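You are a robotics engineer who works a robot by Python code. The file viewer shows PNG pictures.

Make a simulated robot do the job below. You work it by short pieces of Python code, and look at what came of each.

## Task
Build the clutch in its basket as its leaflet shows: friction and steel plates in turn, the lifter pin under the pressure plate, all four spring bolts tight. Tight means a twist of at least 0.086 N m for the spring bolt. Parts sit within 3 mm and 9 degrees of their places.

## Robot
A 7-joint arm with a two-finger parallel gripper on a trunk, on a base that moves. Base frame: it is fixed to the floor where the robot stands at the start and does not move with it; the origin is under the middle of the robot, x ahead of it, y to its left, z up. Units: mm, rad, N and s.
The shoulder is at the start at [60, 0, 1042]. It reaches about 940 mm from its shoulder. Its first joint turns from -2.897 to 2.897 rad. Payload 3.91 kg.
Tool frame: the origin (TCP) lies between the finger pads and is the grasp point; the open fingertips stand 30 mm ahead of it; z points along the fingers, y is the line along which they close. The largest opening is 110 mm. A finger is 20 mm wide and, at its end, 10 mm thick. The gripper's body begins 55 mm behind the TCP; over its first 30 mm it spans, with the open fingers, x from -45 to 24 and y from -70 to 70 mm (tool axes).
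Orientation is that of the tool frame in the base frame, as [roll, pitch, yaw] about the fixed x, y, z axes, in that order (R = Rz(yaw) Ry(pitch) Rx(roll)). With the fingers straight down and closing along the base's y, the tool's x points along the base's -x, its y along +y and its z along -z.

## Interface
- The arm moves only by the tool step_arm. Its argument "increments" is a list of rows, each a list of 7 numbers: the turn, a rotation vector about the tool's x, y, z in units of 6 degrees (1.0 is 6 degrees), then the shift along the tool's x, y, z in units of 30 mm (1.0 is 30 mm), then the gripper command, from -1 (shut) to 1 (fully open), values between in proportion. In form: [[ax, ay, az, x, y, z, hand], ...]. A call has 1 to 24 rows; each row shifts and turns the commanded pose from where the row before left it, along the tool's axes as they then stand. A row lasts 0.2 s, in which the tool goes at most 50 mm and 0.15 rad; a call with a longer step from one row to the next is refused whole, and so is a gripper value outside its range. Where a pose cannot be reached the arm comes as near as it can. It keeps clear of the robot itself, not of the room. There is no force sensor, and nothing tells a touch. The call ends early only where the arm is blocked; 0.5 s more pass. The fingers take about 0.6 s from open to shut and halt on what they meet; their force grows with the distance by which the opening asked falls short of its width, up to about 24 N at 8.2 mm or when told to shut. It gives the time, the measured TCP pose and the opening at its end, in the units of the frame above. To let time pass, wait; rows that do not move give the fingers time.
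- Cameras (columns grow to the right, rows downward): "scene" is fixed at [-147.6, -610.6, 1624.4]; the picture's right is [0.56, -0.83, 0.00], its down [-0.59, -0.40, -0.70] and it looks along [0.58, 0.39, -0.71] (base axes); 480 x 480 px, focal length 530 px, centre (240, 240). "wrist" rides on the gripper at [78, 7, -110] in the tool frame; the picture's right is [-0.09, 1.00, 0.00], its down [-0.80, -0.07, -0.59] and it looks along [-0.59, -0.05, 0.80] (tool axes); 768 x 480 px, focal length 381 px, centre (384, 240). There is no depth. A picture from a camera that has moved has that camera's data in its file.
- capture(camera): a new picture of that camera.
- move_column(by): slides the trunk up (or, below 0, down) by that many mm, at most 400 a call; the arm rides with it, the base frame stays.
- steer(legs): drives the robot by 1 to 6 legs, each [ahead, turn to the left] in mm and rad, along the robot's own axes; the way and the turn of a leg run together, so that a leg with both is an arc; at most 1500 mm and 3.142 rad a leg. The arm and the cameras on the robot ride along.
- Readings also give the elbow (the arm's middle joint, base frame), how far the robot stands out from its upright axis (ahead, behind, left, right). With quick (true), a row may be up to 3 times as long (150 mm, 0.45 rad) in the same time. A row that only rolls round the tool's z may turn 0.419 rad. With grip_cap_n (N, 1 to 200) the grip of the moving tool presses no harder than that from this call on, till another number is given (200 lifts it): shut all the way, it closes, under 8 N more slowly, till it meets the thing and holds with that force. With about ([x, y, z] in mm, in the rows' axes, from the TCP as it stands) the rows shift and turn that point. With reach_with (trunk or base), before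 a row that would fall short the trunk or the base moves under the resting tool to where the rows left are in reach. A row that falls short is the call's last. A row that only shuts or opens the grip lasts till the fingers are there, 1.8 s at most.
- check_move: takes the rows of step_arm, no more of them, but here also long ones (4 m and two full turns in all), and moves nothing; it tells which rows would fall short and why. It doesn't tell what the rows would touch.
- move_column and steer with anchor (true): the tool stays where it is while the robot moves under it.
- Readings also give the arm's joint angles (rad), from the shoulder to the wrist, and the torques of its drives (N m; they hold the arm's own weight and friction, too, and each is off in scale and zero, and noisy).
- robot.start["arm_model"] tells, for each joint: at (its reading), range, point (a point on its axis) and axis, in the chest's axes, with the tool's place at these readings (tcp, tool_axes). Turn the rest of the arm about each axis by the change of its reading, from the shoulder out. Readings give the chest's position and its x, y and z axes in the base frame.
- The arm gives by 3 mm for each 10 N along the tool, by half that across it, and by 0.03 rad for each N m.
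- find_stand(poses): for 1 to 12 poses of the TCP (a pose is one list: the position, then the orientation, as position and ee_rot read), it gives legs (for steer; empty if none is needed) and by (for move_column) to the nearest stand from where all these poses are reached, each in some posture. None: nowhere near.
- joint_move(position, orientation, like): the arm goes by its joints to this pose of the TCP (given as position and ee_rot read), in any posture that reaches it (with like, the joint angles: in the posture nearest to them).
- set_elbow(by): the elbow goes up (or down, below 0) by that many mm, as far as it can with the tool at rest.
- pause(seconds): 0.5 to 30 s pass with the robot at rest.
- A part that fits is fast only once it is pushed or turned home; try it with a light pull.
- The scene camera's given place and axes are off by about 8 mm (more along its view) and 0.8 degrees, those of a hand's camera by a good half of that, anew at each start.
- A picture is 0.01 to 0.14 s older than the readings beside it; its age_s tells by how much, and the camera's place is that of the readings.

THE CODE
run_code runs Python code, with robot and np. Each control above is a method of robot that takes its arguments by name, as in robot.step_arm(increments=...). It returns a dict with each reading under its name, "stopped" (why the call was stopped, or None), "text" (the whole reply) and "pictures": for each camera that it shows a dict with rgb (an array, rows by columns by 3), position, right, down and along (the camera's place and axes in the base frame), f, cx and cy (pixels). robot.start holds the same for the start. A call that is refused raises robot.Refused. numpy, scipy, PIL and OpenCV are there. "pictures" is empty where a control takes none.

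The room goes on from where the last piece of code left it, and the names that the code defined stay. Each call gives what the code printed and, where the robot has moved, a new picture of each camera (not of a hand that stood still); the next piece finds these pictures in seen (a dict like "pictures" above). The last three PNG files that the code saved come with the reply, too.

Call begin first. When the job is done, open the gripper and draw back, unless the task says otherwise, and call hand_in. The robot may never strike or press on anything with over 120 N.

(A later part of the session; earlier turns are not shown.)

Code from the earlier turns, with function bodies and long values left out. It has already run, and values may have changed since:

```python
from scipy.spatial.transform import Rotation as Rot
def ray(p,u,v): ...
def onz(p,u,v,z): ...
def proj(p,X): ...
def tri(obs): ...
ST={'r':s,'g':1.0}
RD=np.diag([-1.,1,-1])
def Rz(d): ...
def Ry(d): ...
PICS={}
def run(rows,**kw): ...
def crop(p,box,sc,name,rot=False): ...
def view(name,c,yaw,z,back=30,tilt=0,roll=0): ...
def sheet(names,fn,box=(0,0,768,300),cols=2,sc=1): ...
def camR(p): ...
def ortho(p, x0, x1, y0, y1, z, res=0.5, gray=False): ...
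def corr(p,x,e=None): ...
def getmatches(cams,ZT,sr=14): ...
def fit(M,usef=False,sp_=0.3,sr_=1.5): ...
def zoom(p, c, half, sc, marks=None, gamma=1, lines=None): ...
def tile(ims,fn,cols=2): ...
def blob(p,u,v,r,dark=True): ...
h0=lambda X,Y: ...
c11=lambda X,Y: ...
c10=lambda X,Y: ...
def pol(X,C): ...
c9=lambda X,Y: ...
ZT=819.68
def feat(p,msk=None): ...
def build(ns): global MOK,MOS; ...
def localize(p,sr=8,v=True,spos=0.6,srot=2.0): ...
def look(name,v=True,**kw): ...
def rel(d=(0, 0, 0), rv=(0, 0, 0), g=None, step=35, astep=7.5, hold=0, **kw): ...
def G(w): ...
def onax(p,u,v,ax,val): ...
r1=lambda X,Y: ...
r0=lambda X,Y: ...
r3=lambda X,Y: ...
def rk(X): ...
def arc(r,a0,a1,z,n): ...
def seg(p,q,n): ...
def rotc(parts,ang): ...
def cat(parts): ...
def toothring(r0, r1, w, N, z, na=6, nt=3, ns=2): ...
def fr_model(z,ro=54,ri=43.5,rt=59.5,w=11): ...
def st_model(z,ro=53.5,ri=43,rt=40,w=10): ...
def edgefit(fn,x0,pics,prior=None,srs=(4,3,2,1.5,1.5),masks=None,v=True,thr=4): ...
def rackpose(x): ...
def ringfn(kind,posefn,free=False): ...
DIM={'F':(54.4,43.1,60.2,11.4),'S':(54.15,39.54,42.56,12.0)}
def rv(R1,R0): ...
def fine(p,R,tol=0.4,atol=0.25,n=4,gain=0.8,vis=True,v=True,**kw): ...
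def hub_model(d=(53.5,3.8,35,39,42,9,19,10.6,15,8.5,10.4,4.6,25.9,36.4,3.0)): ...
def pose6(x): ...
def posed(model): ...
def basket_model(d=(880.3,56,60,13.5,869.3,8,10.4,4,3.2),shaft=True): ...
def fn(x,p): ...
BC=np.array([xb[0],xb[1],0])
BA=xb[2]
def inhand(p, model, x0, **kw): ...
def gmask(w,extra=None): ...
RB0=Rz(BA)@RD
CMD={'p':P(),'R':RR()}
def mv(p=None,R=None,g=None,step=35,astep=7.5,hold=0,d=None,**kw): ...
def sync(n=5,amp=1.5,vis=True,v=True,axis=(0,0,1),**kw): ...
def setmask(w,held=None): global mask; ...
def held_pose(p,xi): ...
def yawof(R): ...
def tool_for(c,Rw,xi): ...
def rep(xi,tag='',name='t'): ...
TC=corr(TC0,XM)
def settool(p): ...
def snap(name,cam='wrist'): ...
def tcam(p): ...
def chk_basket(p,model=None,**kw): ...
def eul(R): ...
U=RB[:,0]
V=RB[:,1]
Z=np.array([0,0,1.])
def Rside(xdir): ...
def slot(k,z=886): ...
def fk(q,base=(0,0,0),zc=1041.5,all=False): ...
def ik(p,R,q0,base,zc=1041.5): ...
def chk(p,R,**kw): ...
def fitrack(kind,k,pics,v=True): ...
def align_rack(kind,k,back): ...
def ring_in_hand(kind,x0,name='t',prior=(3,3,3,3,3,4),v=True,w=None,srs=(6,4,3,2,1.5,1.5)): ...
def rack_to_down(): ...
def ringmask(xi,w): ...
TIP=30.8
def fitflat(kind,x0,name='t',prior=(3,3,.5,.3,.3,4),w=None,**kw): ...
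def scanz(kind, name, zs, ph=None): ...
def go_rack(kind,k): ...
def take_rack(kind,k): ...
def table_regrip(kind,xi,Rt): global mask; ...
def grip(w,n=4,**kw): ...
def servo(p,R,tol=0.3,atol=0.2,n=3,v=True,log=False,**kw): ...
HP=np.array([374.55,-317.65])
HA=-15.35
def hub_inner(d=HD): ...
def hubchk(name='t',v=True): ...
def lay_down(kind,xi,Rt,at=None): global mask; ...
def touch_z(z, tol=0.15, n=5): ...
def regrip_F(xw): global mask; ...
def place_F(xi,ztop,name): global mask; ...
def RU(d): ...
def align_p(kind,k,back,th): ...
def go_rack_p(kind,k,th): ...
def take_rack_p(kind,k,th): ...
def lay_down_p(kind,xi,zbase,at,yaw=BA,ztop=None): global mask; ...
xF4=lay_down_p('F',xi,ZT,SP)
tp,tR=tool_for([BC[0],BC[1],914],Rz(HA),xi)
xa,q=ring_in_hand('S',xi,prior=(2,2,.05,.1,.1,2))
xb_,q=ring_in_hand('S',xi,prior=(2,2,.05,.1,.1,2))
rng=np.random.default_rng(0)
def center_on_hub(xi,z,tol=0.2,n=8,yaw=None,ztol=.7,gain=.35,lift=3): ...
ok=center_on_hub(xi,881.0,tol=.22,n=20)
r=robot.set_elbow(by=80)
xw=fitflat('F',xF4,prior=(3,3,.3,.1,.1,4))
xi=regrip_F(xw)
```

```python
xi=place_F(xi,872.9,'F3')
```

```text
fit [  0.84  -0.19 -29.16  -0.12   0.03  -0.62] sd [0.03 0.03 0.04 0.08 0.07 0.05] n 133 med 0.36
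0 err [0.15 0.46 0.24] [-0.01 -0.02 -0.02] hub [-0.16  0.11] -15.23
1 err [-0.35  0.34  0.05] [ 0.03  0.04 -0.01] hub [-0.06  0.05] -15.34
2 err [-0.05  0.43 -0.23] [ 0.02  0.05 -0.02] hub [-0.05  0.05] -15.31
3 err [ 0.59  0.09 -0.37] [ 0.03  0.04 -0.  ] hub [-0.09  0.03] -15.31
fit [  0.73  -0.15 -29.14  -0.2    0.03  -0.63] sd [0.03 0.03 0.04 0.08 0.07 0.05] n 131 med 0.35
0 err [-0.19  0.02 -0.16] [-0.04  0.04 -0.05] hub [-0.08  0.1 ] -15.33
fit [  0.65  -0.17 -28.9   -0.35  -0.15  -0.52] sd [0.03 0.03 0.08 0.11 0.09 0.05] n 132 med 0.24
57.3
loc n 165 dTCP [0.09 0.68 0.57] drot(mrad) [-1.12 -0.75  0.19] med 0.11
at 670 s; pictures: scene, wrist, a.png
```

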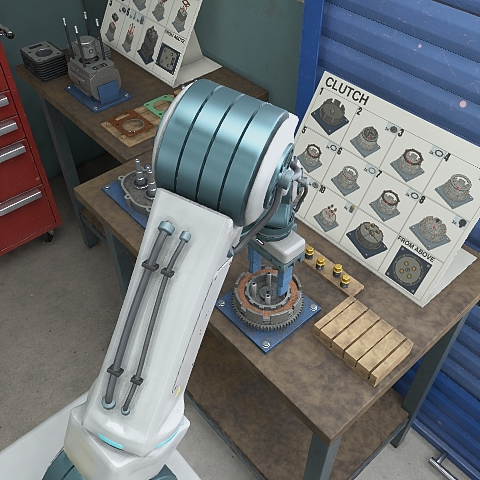

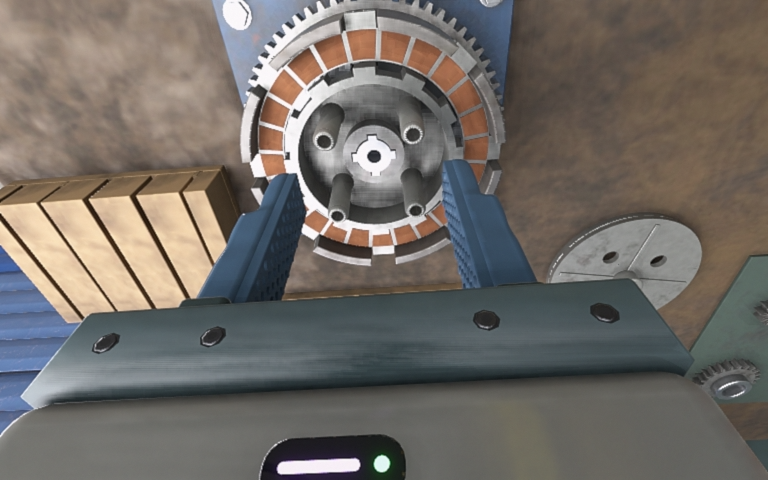

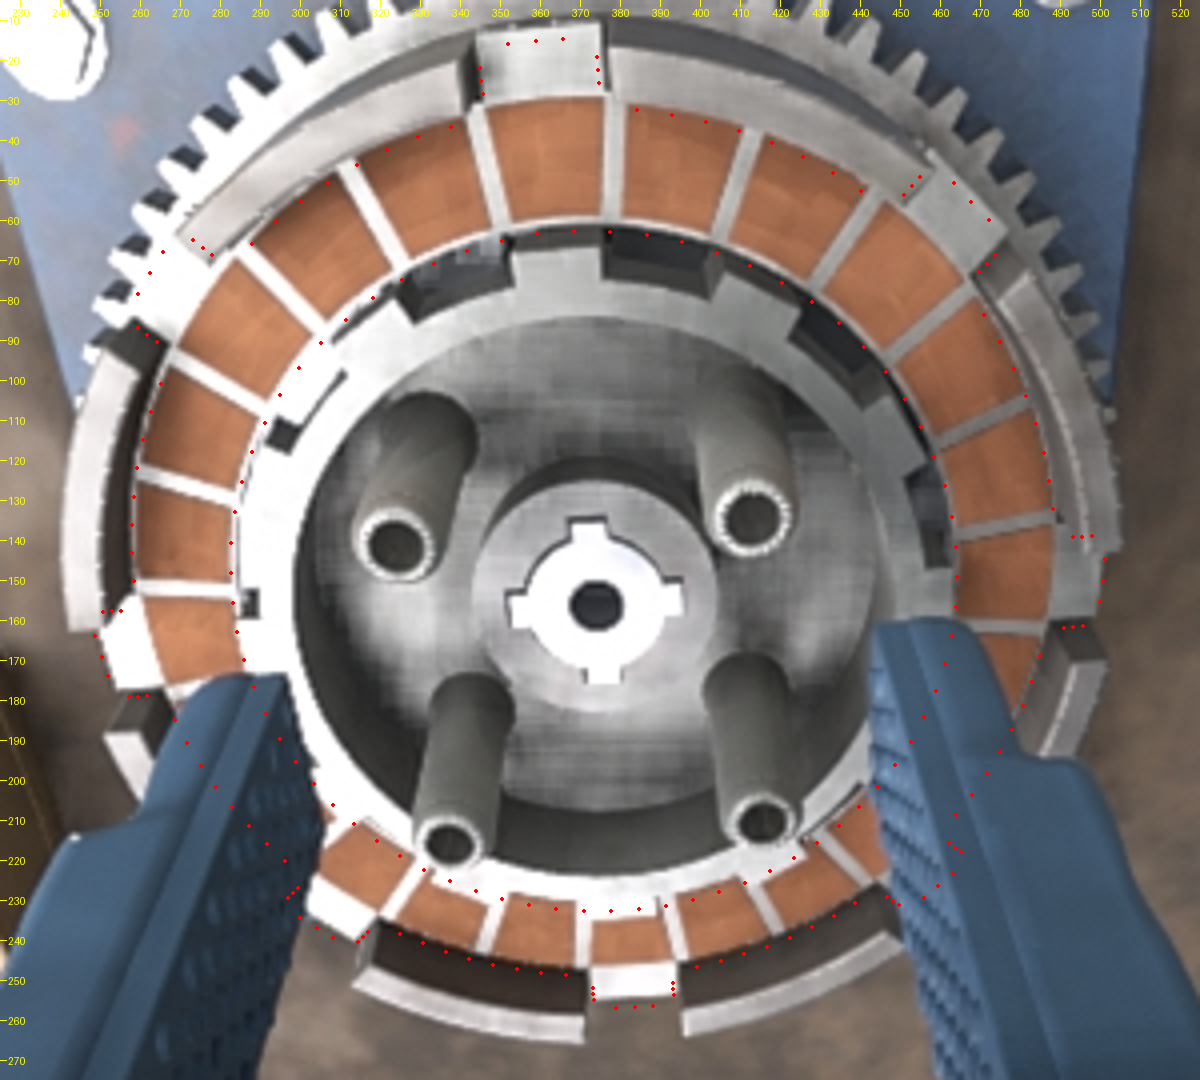

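```python
fitflat('F',[BC[0]-.5,BC[1],871,0,0,BA],name='F3',prior=(2,2,2,1,1,2))
grip(110);setmask(110)
mv(d=(0,0,25))
mv(np.array([BC[0],BC[1],935])-U*85,Rz(BA)@Ry(-35)@RD,hold=3);p=look('st')
tile([zoom(p,proj(p,[BC[0]-U[0]*30,BC[1]-U[1]*30,868]),(130,80),5)],'a.png',1)
mv([450,-290,980],RB0)
PIN=onz(PICS['c0'],412,264,850);print(PIN)
mv([PIN[0]-10,PIN[1]-40,925],RB0,hold=3);look('b0')
mv([PIN[0]-40,PIN[1]-100,925],RB0,hold=3);look('b1')
mv([PIN[0]-10,PIN[1]-20,925],Rz(BA-60)@RD,hold=3);look('b2')
sheet(['b0','b1','b2'],'b.png',box=(100,0,668,300),cols=1,sc=2)
```

```text
fit [ 373.99 -317.42  870.63    0.15    0.46  -15.34] sd [0.04 0.04 0.12 0.14 0.12 0.05] n 149 med 0.25
loc n 243 dTCP [-0.79  0.27 -0.59] drot(mrad) [-0.46  2.18  0.39] med 0.13
[ 540.76 -281.33  850.  ]
loc n 103 dTCP [-0.24  0.04  1.59] drot(mrad) [-1.34 -0.84 -0.32] med 0.25
loc n 93 dTCP [-0.46  1.65  0.15] drot(mrad) [ 2.12 -2.59 -0.72] med 0.33
loc n 68 dTCP [0.01 0.65 0.85] drot(mrad) [ 0.02  0.3  -0.29] med 0.23
at 680 s; pictures: scene, wrist, a.png, b.png
```

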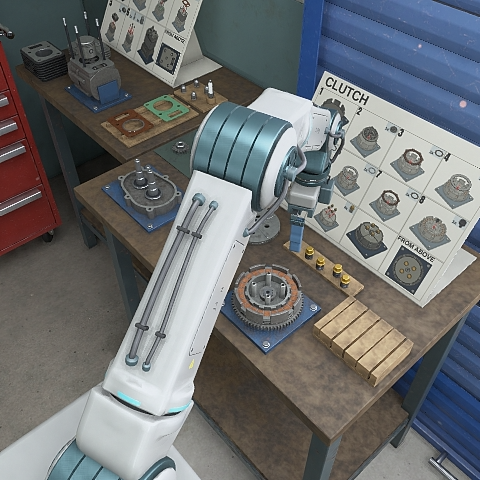

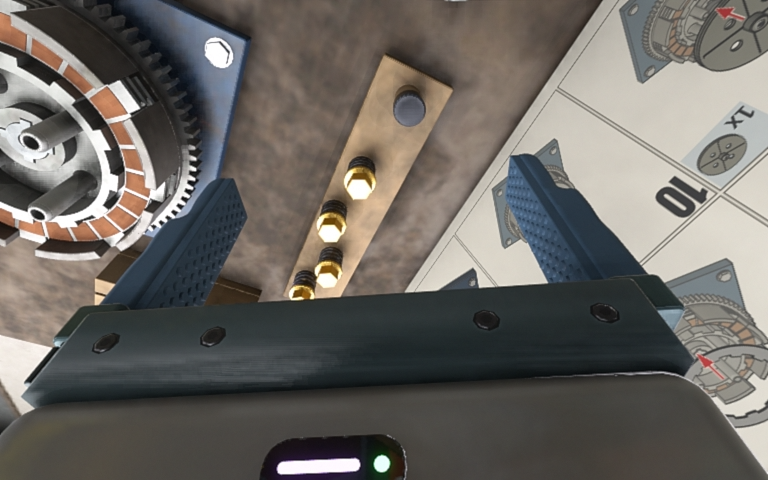

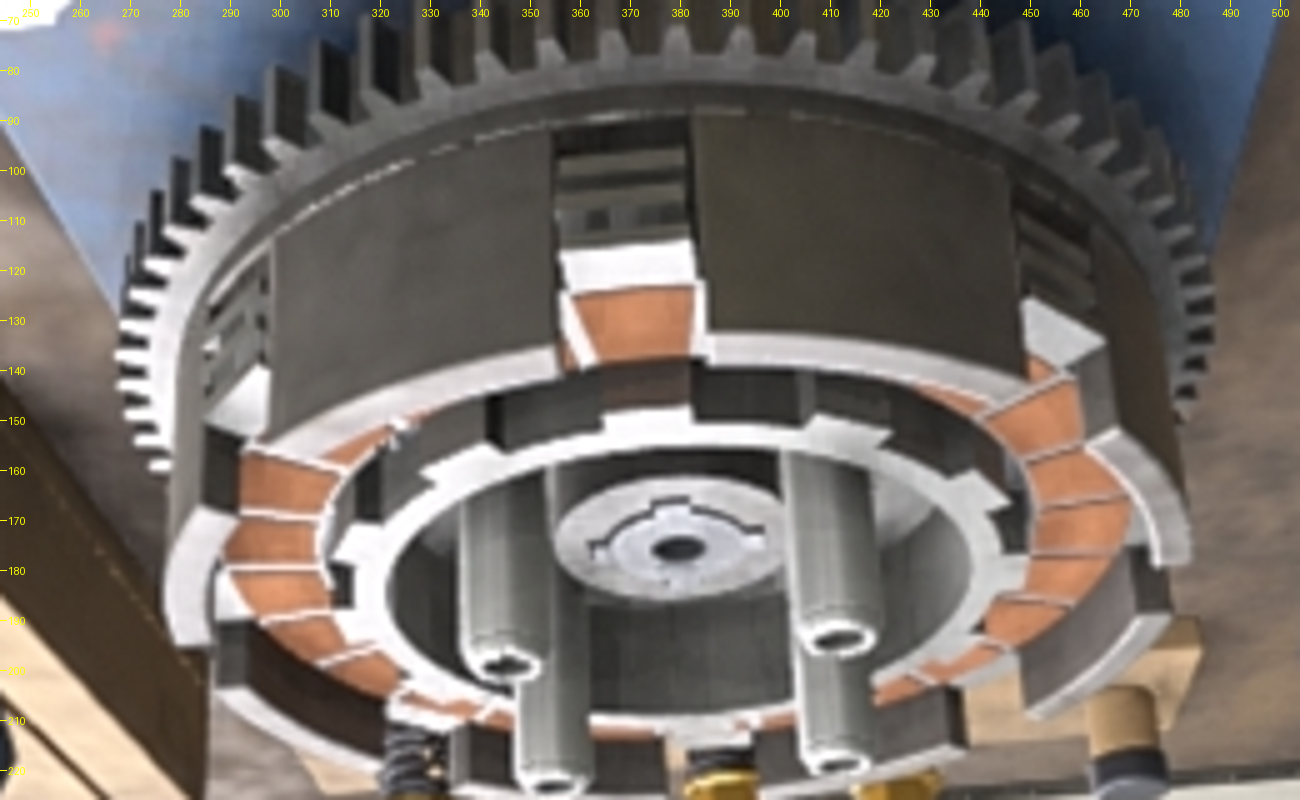

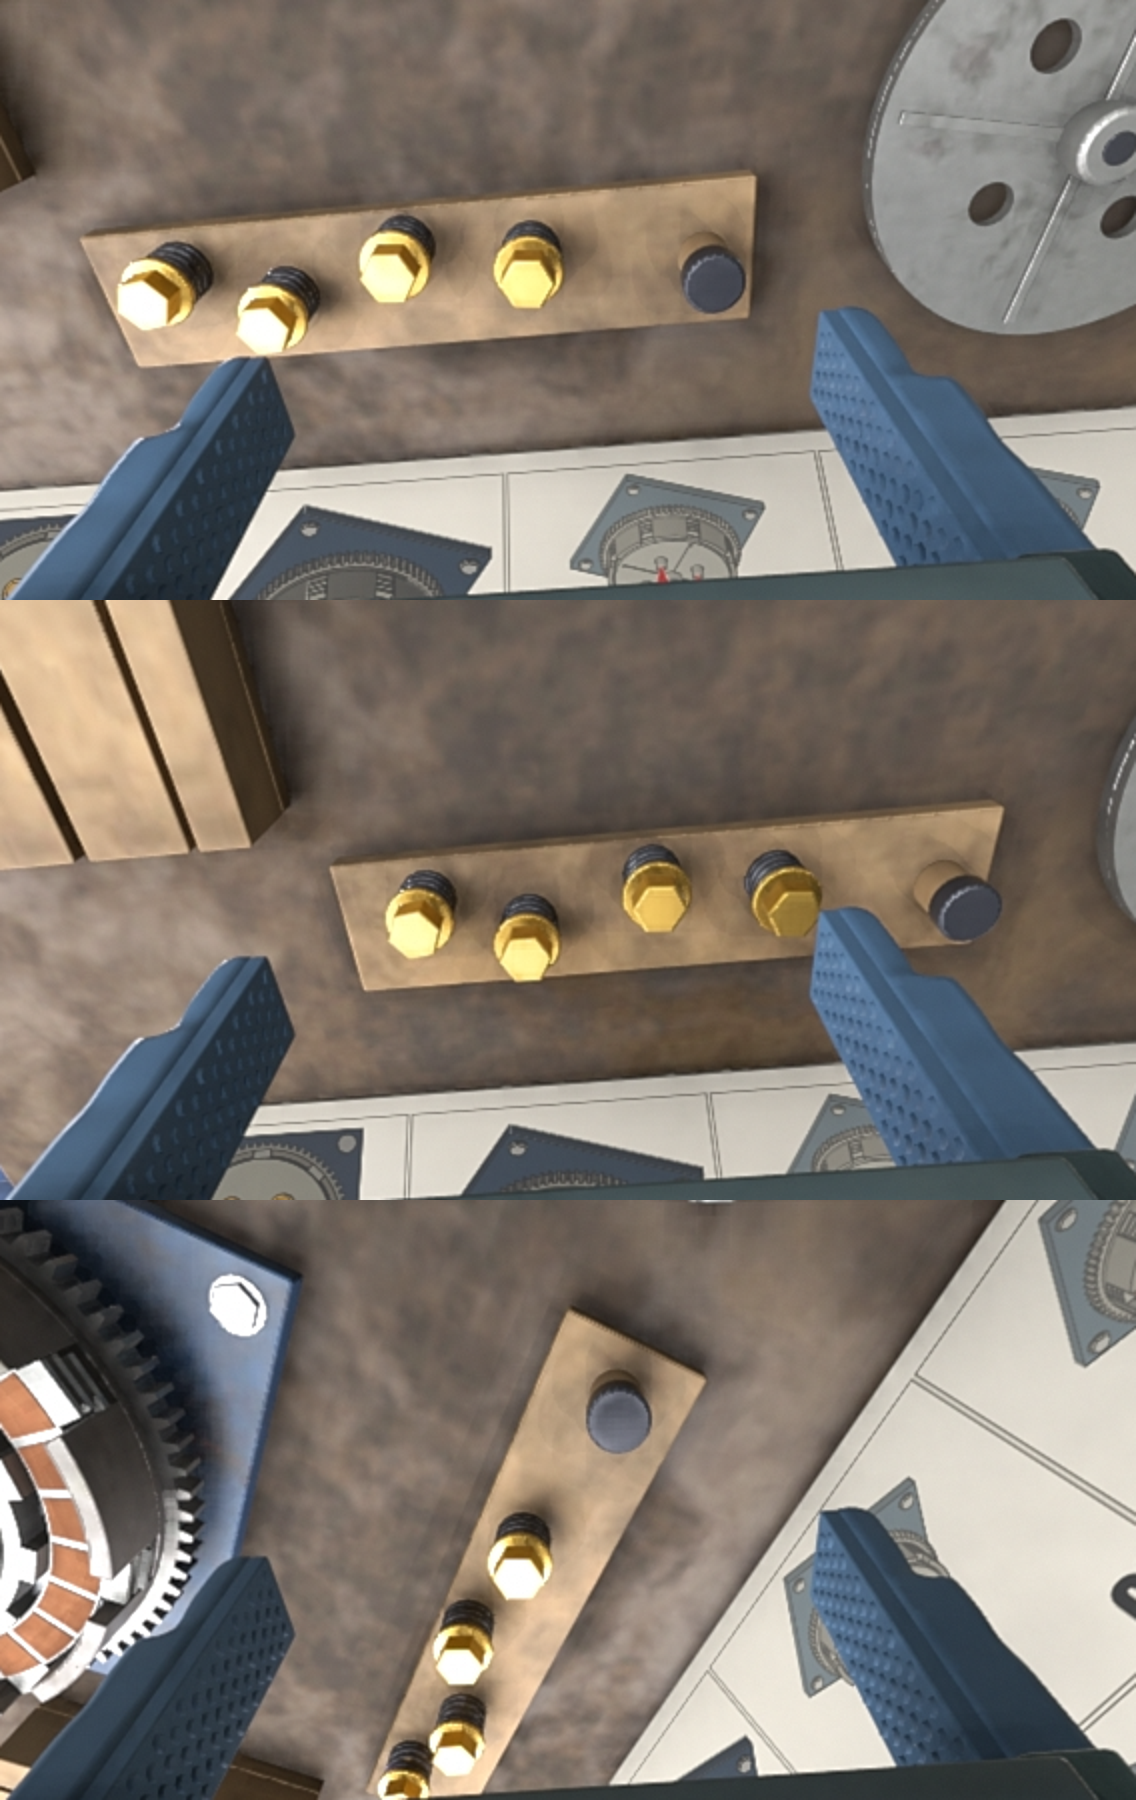

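```python
mv([PIN[0]-30,PIN[1]-20,960],RB0)
mv(np.array([PIN[0],PIN[1],905])-U*60-V*40,Rz(BA)@Ry(-30)@RD,hold=3);look('b3')
X,e=tri([(PICS['b0'],100+715/2,285/2),(PICS['b1'],100+969/2,(912-600)/2),(PICS['b2'],100+619/2,(1421-1200)/2)]);print(X,e)
def circfn(x,p):
    a,b=arc(x[3],0,360,0,30);return a+x[:3],b
xp=edgefit(circfn,np.r_[X,6.5],[PICS[n] for n in('b0','b1','b2','b3','p1')],prior=np.ones(4),srs=(2,1.5,1.5))
bt=[]
for a,b,c in [((529,280),(793,914),(520,1576)),((390,277),(657,910),(463,1662)),((265,328),(527,959),(455,1755)),((143,306),(413,935),None)]:
    ob=[(PICS['b0'],100+a[0]/2,a[1]/2),(PICS['b1'],100+b[0]/2,(b[1]-600)/2)]+([(PICS['b2'],100+c[0]/2,(c[1]-1200)/2)] if c else [])
    X,e=tri(ob);print(X,np.array(e).ravel());bt.append(X)
p=PICS['b3'];tile([zoom(p,proj(p,xp[:3]-V*45-Z*12),(110,60),7,marks=np.vstack([circfn(xp,p)[0]]+bt))],'a.png',1)
tile([zoom(PICS['p0'],(362,132),(90,90),6),zoom(PICS['p1'],(402,166),(90,90),6)],'b.png',2)
```

```text
loc n 59 dTCP [-0.93 -0.8  -0.34] drot(mrad) [-1.68  0.51  0.02] med 0.18
[ 544.88 -281.27  848.01] [array([-0.2, -0.6]), array([0.2, 0.4]), array([0.2, 0.1])]
fit [ 544.56 -281.43  847.96    7.12] sd [0.06 0.04 0.08 0.04] n 108 med 0.2
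[ 526.47 -324.76  852.33] [-0.3  1.1  0.3 -0.9 -0.  -0.2]
[ 513.92 -356.86  850.94] [ 0.1  0.5  0.2 -1.1  0.3  0.4]
[ 514.54 -392.87  852.08] [ 0.5  0.3 -0.  -1.2  0.3  0.7]
[ 498.14 -417.7   853.22] [ 0.  -0.1 -0.   0.1]
at 684 s; pictures: scene, wrist, a.png
```

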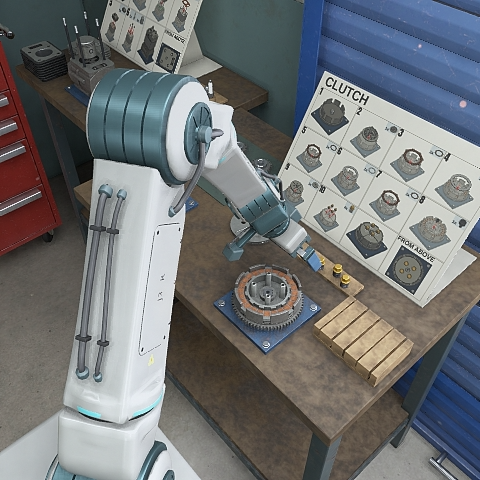

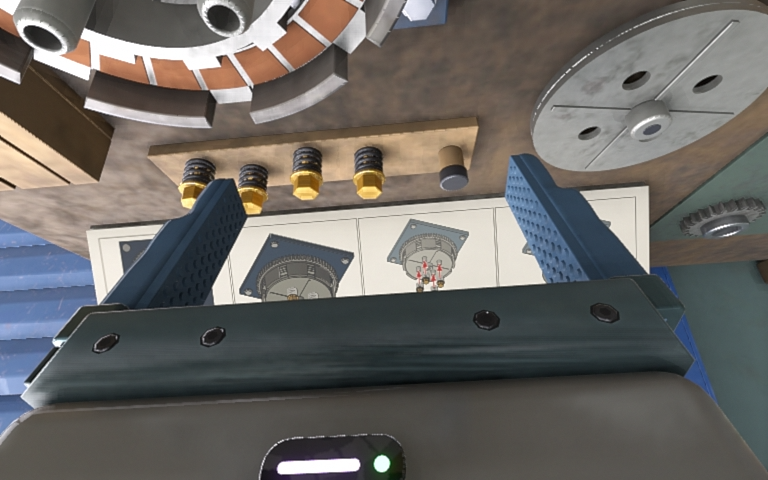

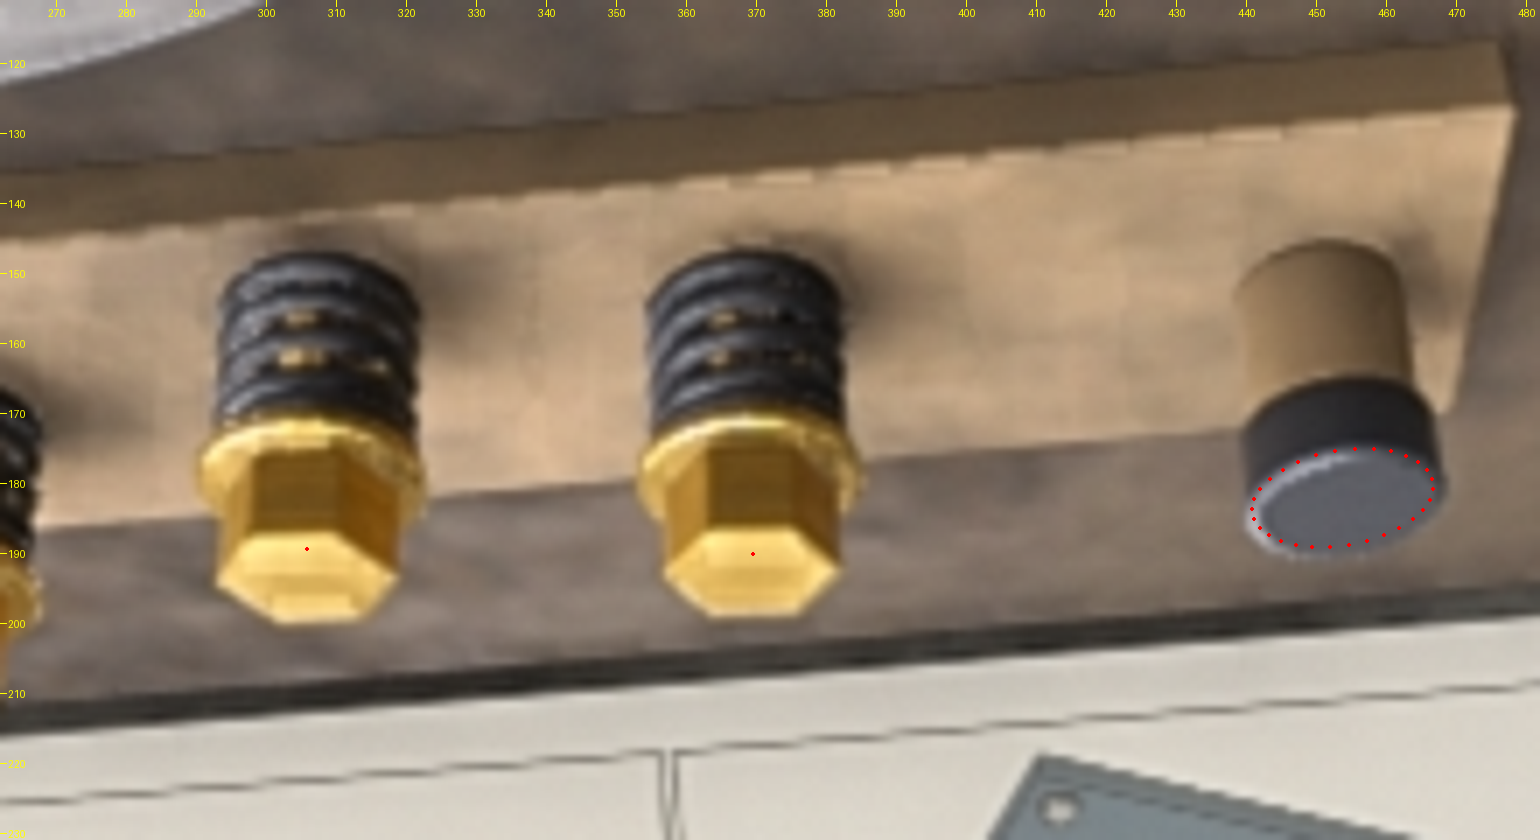

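```python
b3=lambda X,Y:(PICS['b3'],int(proj(PICS['b3'],xp[:3]-V*45-Z*12)[0]-110)+X/7,int(proj(PICS['b3'],xp[:3]-V*45-Z*12)[1]-60)+Y/7)
def zon(q,c,r):  # height of a point on the near side of a vertical cylinder
    o,d=ray(*q);n=-d[:2]/np.linalg.norm(d[:2]);t=((c[:2]+n*r-o[:2])@d[:2])/(d[:2]@d[:2]);return o[2]+t*d[2]
print('pin: top',zon(b3(1345,452),xp,7),'head bottom',zon(b3(1338,377),xp,7),'post bottom',zon(b3(1322,240),xp,6.3))
X,e=tri([(PICS['b0'],100+529/2,280/2),(PICS['b1'],100+793/2,314/2),(PICS['b2'],100+520/2,376/2),b3(752,573)]);print(X,e)
print('bolt hex bottom',zon(b3(752,450),X,5.5),'washer bottom',zon(b3(752,412),X,8.2),'spring bottom',zon(b3(745,245),X,7.5))
PIN=xp[:3].copy()
grip(28);setmask(28)
mv([PIN[0]-20,PIN[1],930],RB0)
servo([PIN[0]-.3,PIN[1]+.2,885],RB0,tol=.5,atol=.3,n=3,step=10)
servo([PIN[0]-.3,PIN[1]+.2,872.8],RB0,tol=.5,atol=.3,n=3,step=5)
```

```text
pin: top 848.1205783947227 head bottom 841.213688267046 post bottom 827.5181205348349
[ 526.22 -324.65  853.56] [array([-0.4,  1.5]), array([ 1. , -0.4]), array([-0.6,  0.7]), array([ 0.3, -1.1])]
bolt hex bottom 846.6504894788368 washer bottom 845.0403846614378 spring bottom 828.8197434597236
servo 3 err [ 0.75 -0.48 -0.03] [-0.01 -0.06 -0.14]
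servo 1 err [-0.16 -0.02 -0.28] [ 0.03 -0.08 -0.08]
at 694 s; pictures: scene, wrist
```

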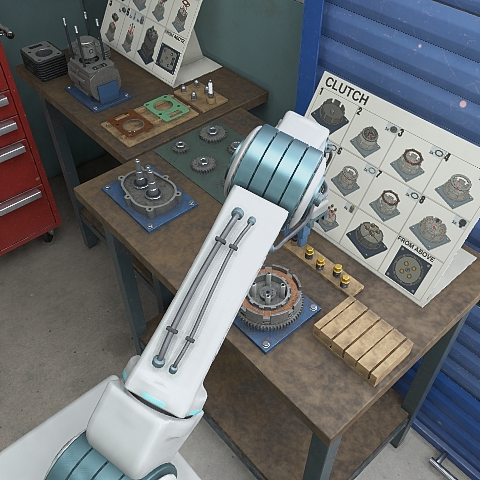

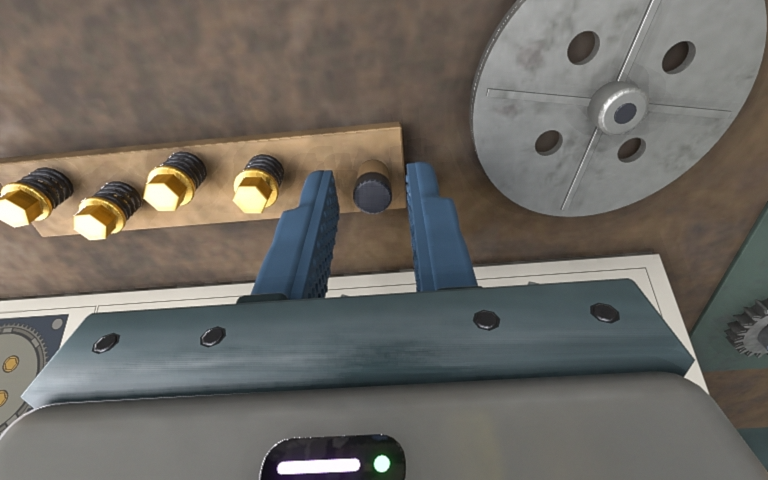

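```python
p0=look('pin0');print('pin top in tool frame',RD@(p0['tR'].T@(PIN-p0['tp'])))
print(grip(18,3),grip(0,4));look('pin1')
mv(d=(0,0,6),step=2);mv(d=(0,0,24),step=5,hold=2);p=look('pin2');print(ST['r']['grip_width'])
tile([zoom(PICS[n],(372,185),(40,50),8) for n in('pin0','pin1','pin2')],'a.png',3)
```

```text
loc n 60 dTCP [-0.06  0.66  0.71] drot(mrad) [-0.22 -0.19  0.35] med 0.33
pin top in tool frame [  0.48  -0.08 -24.56]
17.9 14.7
loc n 69 dTCP [ 0.58 -0.13 -0.01] drot(mrad) [-0.22 -1.4   0.64] med 0.33
loc n 91 dTCP [-0.73 -0.07  0.32] drot(mrad) [ 1.13  0.02 -0.71] med 0.33
14.7
at 699 s; pictures: scene, wrist, a.png
```

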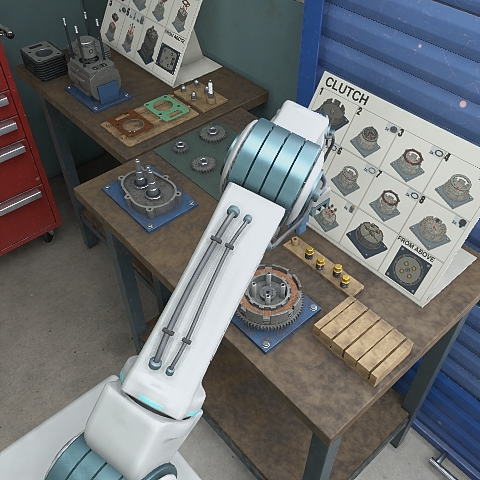

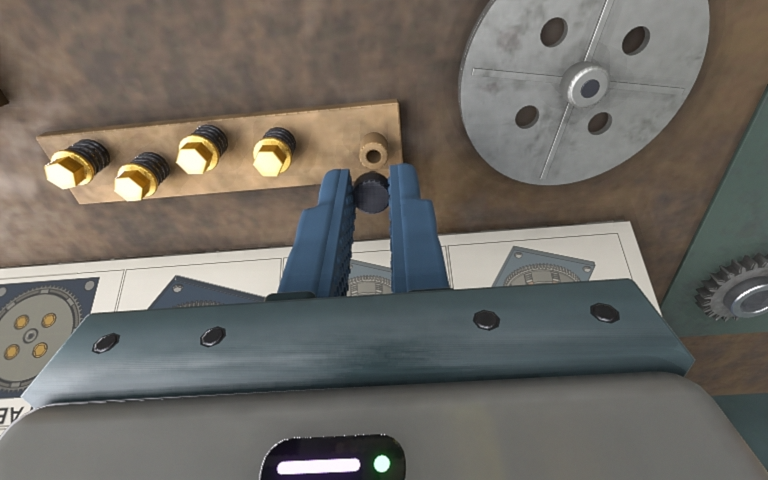

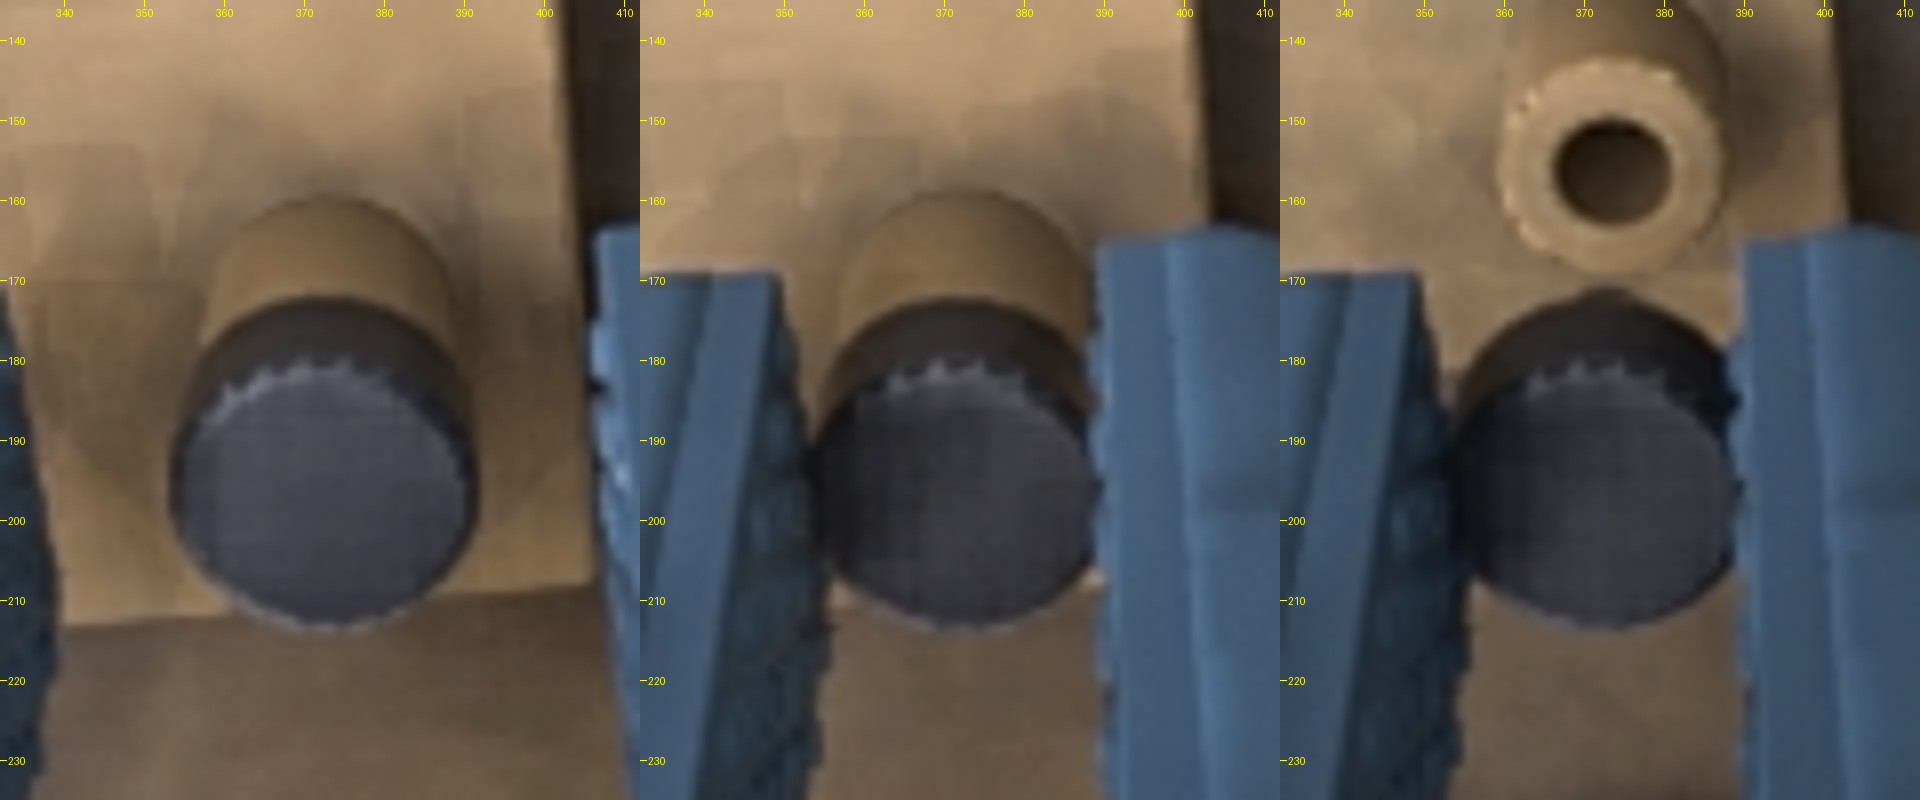

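```python
print(onax(TC,373,171,0,-0.45+2.9))
xi=np.array([0.45,-0.22,-31.5,0,0,0])   # underside of the head
setmask(15,np.vstack([arc(9,0,360,24,12)[0],arc(9,0,360,40,12)[0]]))
mv(d=(0,0,50));tp,tR=tool_for([BC[0],BC[1],920],Rz(BA),xi);mv(tp,tR,step=25)
HP0=HP.copy();HP=BC[:2].copy()
def center_on(xi,tgt,z,yaw,tol=0.2,n=8,ztol=.7,gain=.35,lift=3,ref=None,v=True):
    tp,tR=tool_for([tgt[0],tgt[1],z],Rz(yaw),xi)
    for i in range(n):
        if i: mv(tp+Z*lift*(1+rng.random())+np.r_[rng.normal(size=2)*.3,0],tR)
        mv(tp,tR,step=5,hold=3);p=look('t',v=False);c,R=held_pose(p,xi)
        d=ref() if ref else np.zeros(2)
        e=np.r_[c[:2]-np.array(tgt[:2])-d/2,c[2]-z];a=rv(p['tR'],tR)
        if v: print(i,'err',e,a,'ref',d)
        if np.linalg.norm(e[:2])<tol and abs(e[2])<ztol and abs(a[2])<.6 and abs(a[:2]).max()<.45: return True
        g=.7 if np.linalg.norm(e)>1.2 else gain
        CMD['p']=CMD['p']+e*g;CMD['R']=Rot.from_rotvec(a*.5*(np.abs(a)>.2),degrees=True).as_matrix()@CMD['R']
    return False
HP=HP0
hubref=lambda: hubchk(v=False)[:2]-HP
SH=np.array([374.6,-317.5])
center_on(xi,SH,882.5,BA,tol=.25,n=8,ref=hubref)
for z in (878,875,872,869.3,868.3):
    tp,tR=tool_for([SH[0],SH[1],z],Rz(BA),xi);mv(tp,tR,step=2,hold=2);c,R=rep(xi,z)
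    if c[2]-z>1.3: break
tile([zoom(PICS['t'],(372,185),(60,60),8)],'a.png',1)
```

```text
[ 2.45  0.26 41.43]
0 err [0.99 0.4  0.34] [-0.01 -0.02 -0.15] ref [-0.13  0.22]
1 err [ 0.26  0.48 -0.01] [-0.02 -0.07 -0.14] ref [-0.23  0.22]
2 err [0.51 0.87 0.44] [-0.02 -0.07 -0.15] ref [-0.21  0.23]
3 err [-0.27 -0.56 -0.04] [-0.02 -0.01 -0.16] ref [-0.1   0.27]
4 err [-0.02 -0.33  0.37] [ 0.02 -0.07 -0.16] ref [-0.24  0.1 ]
5 err [ 0.38 -0.   -0.26] [ 0.01 -0.01 -0.16] ref [-0.07  0.18]
6 err [-0.03  1.02 -0.61] [ 0.01 -0.02 -0.16] ref [-0.12  0.15]
7 err [0.04 0.12 0.2 ] [-0.01 -0.02 -0.14] ref [-0.11  0.2 ]
878 off [0.4  0.19] z 877.99 yaw -0.17 tilt [-0.04  0.02] cmd-z 0.0 read z 909.1
875 off [0.27 0.29] z 875.88 yaw -0.16 tilt [-0.05  0.02] cmd-z -0.9 read z 908.9
872 off [0.4 0.5] z 871.98 yaw -0.16 tilt [0.01 0.01] cmd-z 0.0 read z 903.5
869.3 off [0.2 0.6] z 869.50 yaw -0.15 tilt [-0.06  0.04] cmd-z -0.2 read z 900.4
868.3 off [0.34 0.53] z 868.82 yaw -0.15 tilt [-0.03 -0.  ] cmd-z -0.5 read z 899.3
at 719 s; pictures: scene, wrist, a.png
```

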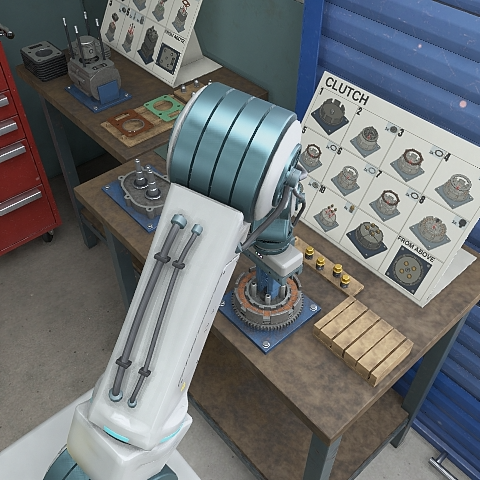

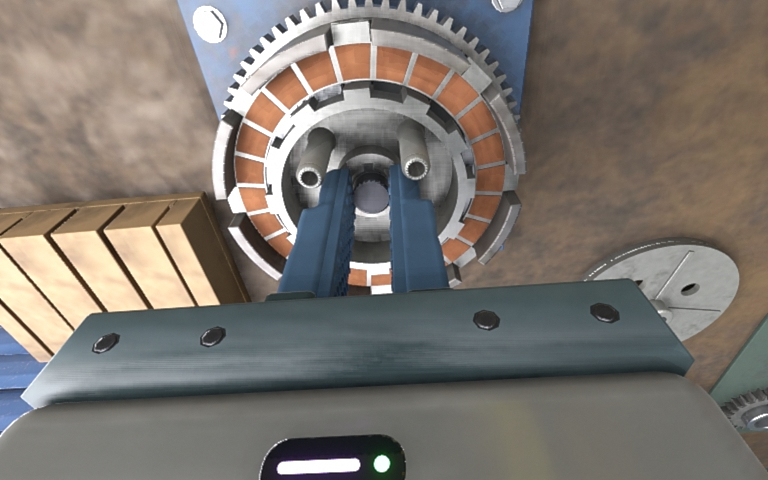

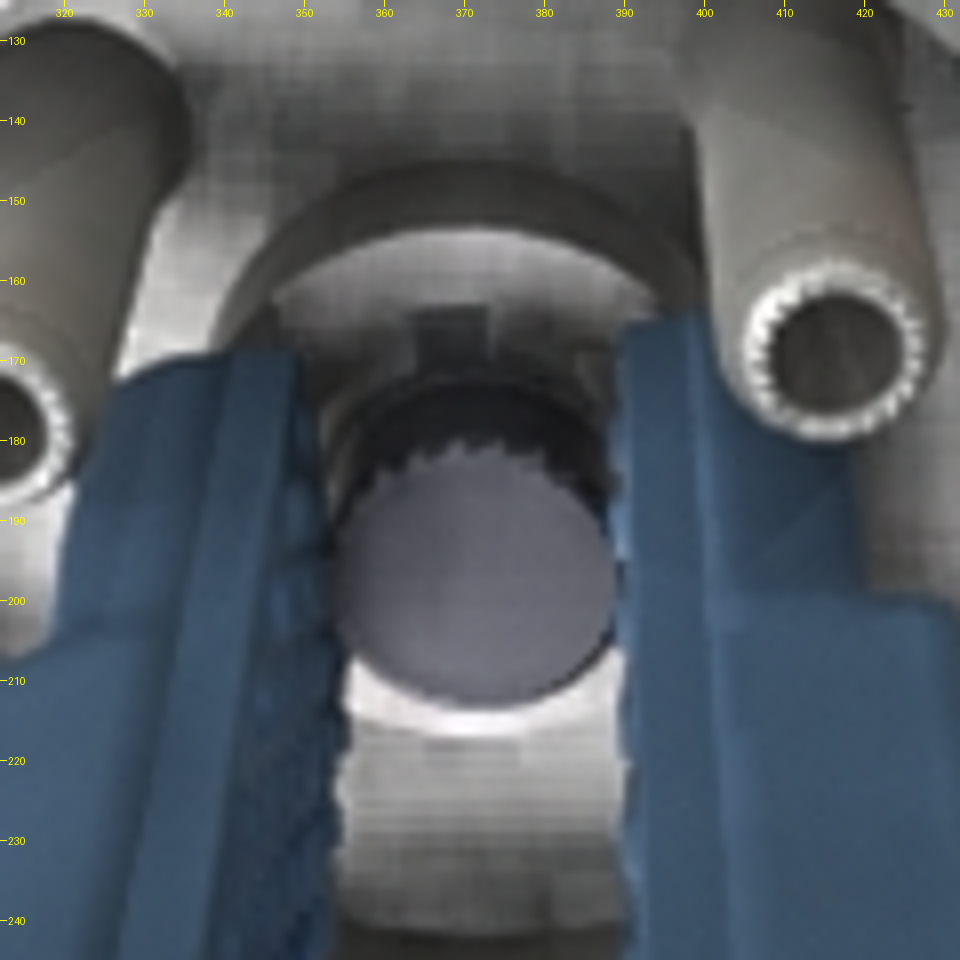

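```python
mv(d=(0,0,-1.5),hold=2);rep(xi);mv(d=(0,0,1.5))
print(grip(26,4));setmask(26);mv(d=(0,0,30),step=8);grip(70);setmask(70);mv(d=(0,0,5),hold=3);p=look('pin3')
xq=edgefit(circfn,np.r_[SH,876,7.12],[p],prior=np.array([2,2,.5,.05]),srs=(3,2,1.5,1.5))
ims=[zoom(p,proj(p,xq[:3]),(60,60),6,marks=circfn(xq,p)[0])]
PP0,e=tri([(PICS['p0'],361,148),(PICS['p1'],402.5,184),(PICS['pin0'],624,112)]);print(PP0,e)
mv(d=(0,0,30));mv([PP0[0]-25,PP0[1],940],RB0);mv([PP0[0]-5,PP0[1],895],RB0,hold=3);p=look('pp0')
ims.append(zoom(p,(375,140),(120,120),5))
tile(ims[:1],'a.png',1);tile(ims[1:],'b.png',1)
p=PICS['b3'];tile([zoom(p,(650,90),(118,90),6)],'c.png',1)
```

```text
off [0.34 0.55] z 868.84 yaw -0.15 tilt [-0.06 -0.01] cmd-z -2.0 read z 899.3
25.6
loc n 167 dTCP [-0.61 -1.16 -0.96] drot(mrad) [-0.03 -0.31 -0.61] med 0.14
fit [ 374.76 -317.48  876.4     7.21] sd [0.21 0.12 0.48 0.04] n 27 med 0.31
[ 548.22 -182.27  840.3 ] [array([0.2, 0.5]), array([-0.6, -0.5]), array([-0.1,  0.7])]
loc n 64 dTCP [-1.25 -0.86  1.2 ] drot(mrad) [-0.03  1.13 -1.19] med 0.21
at 729 s; pictures: scene, wrist, a.png, b.png, c.png
```

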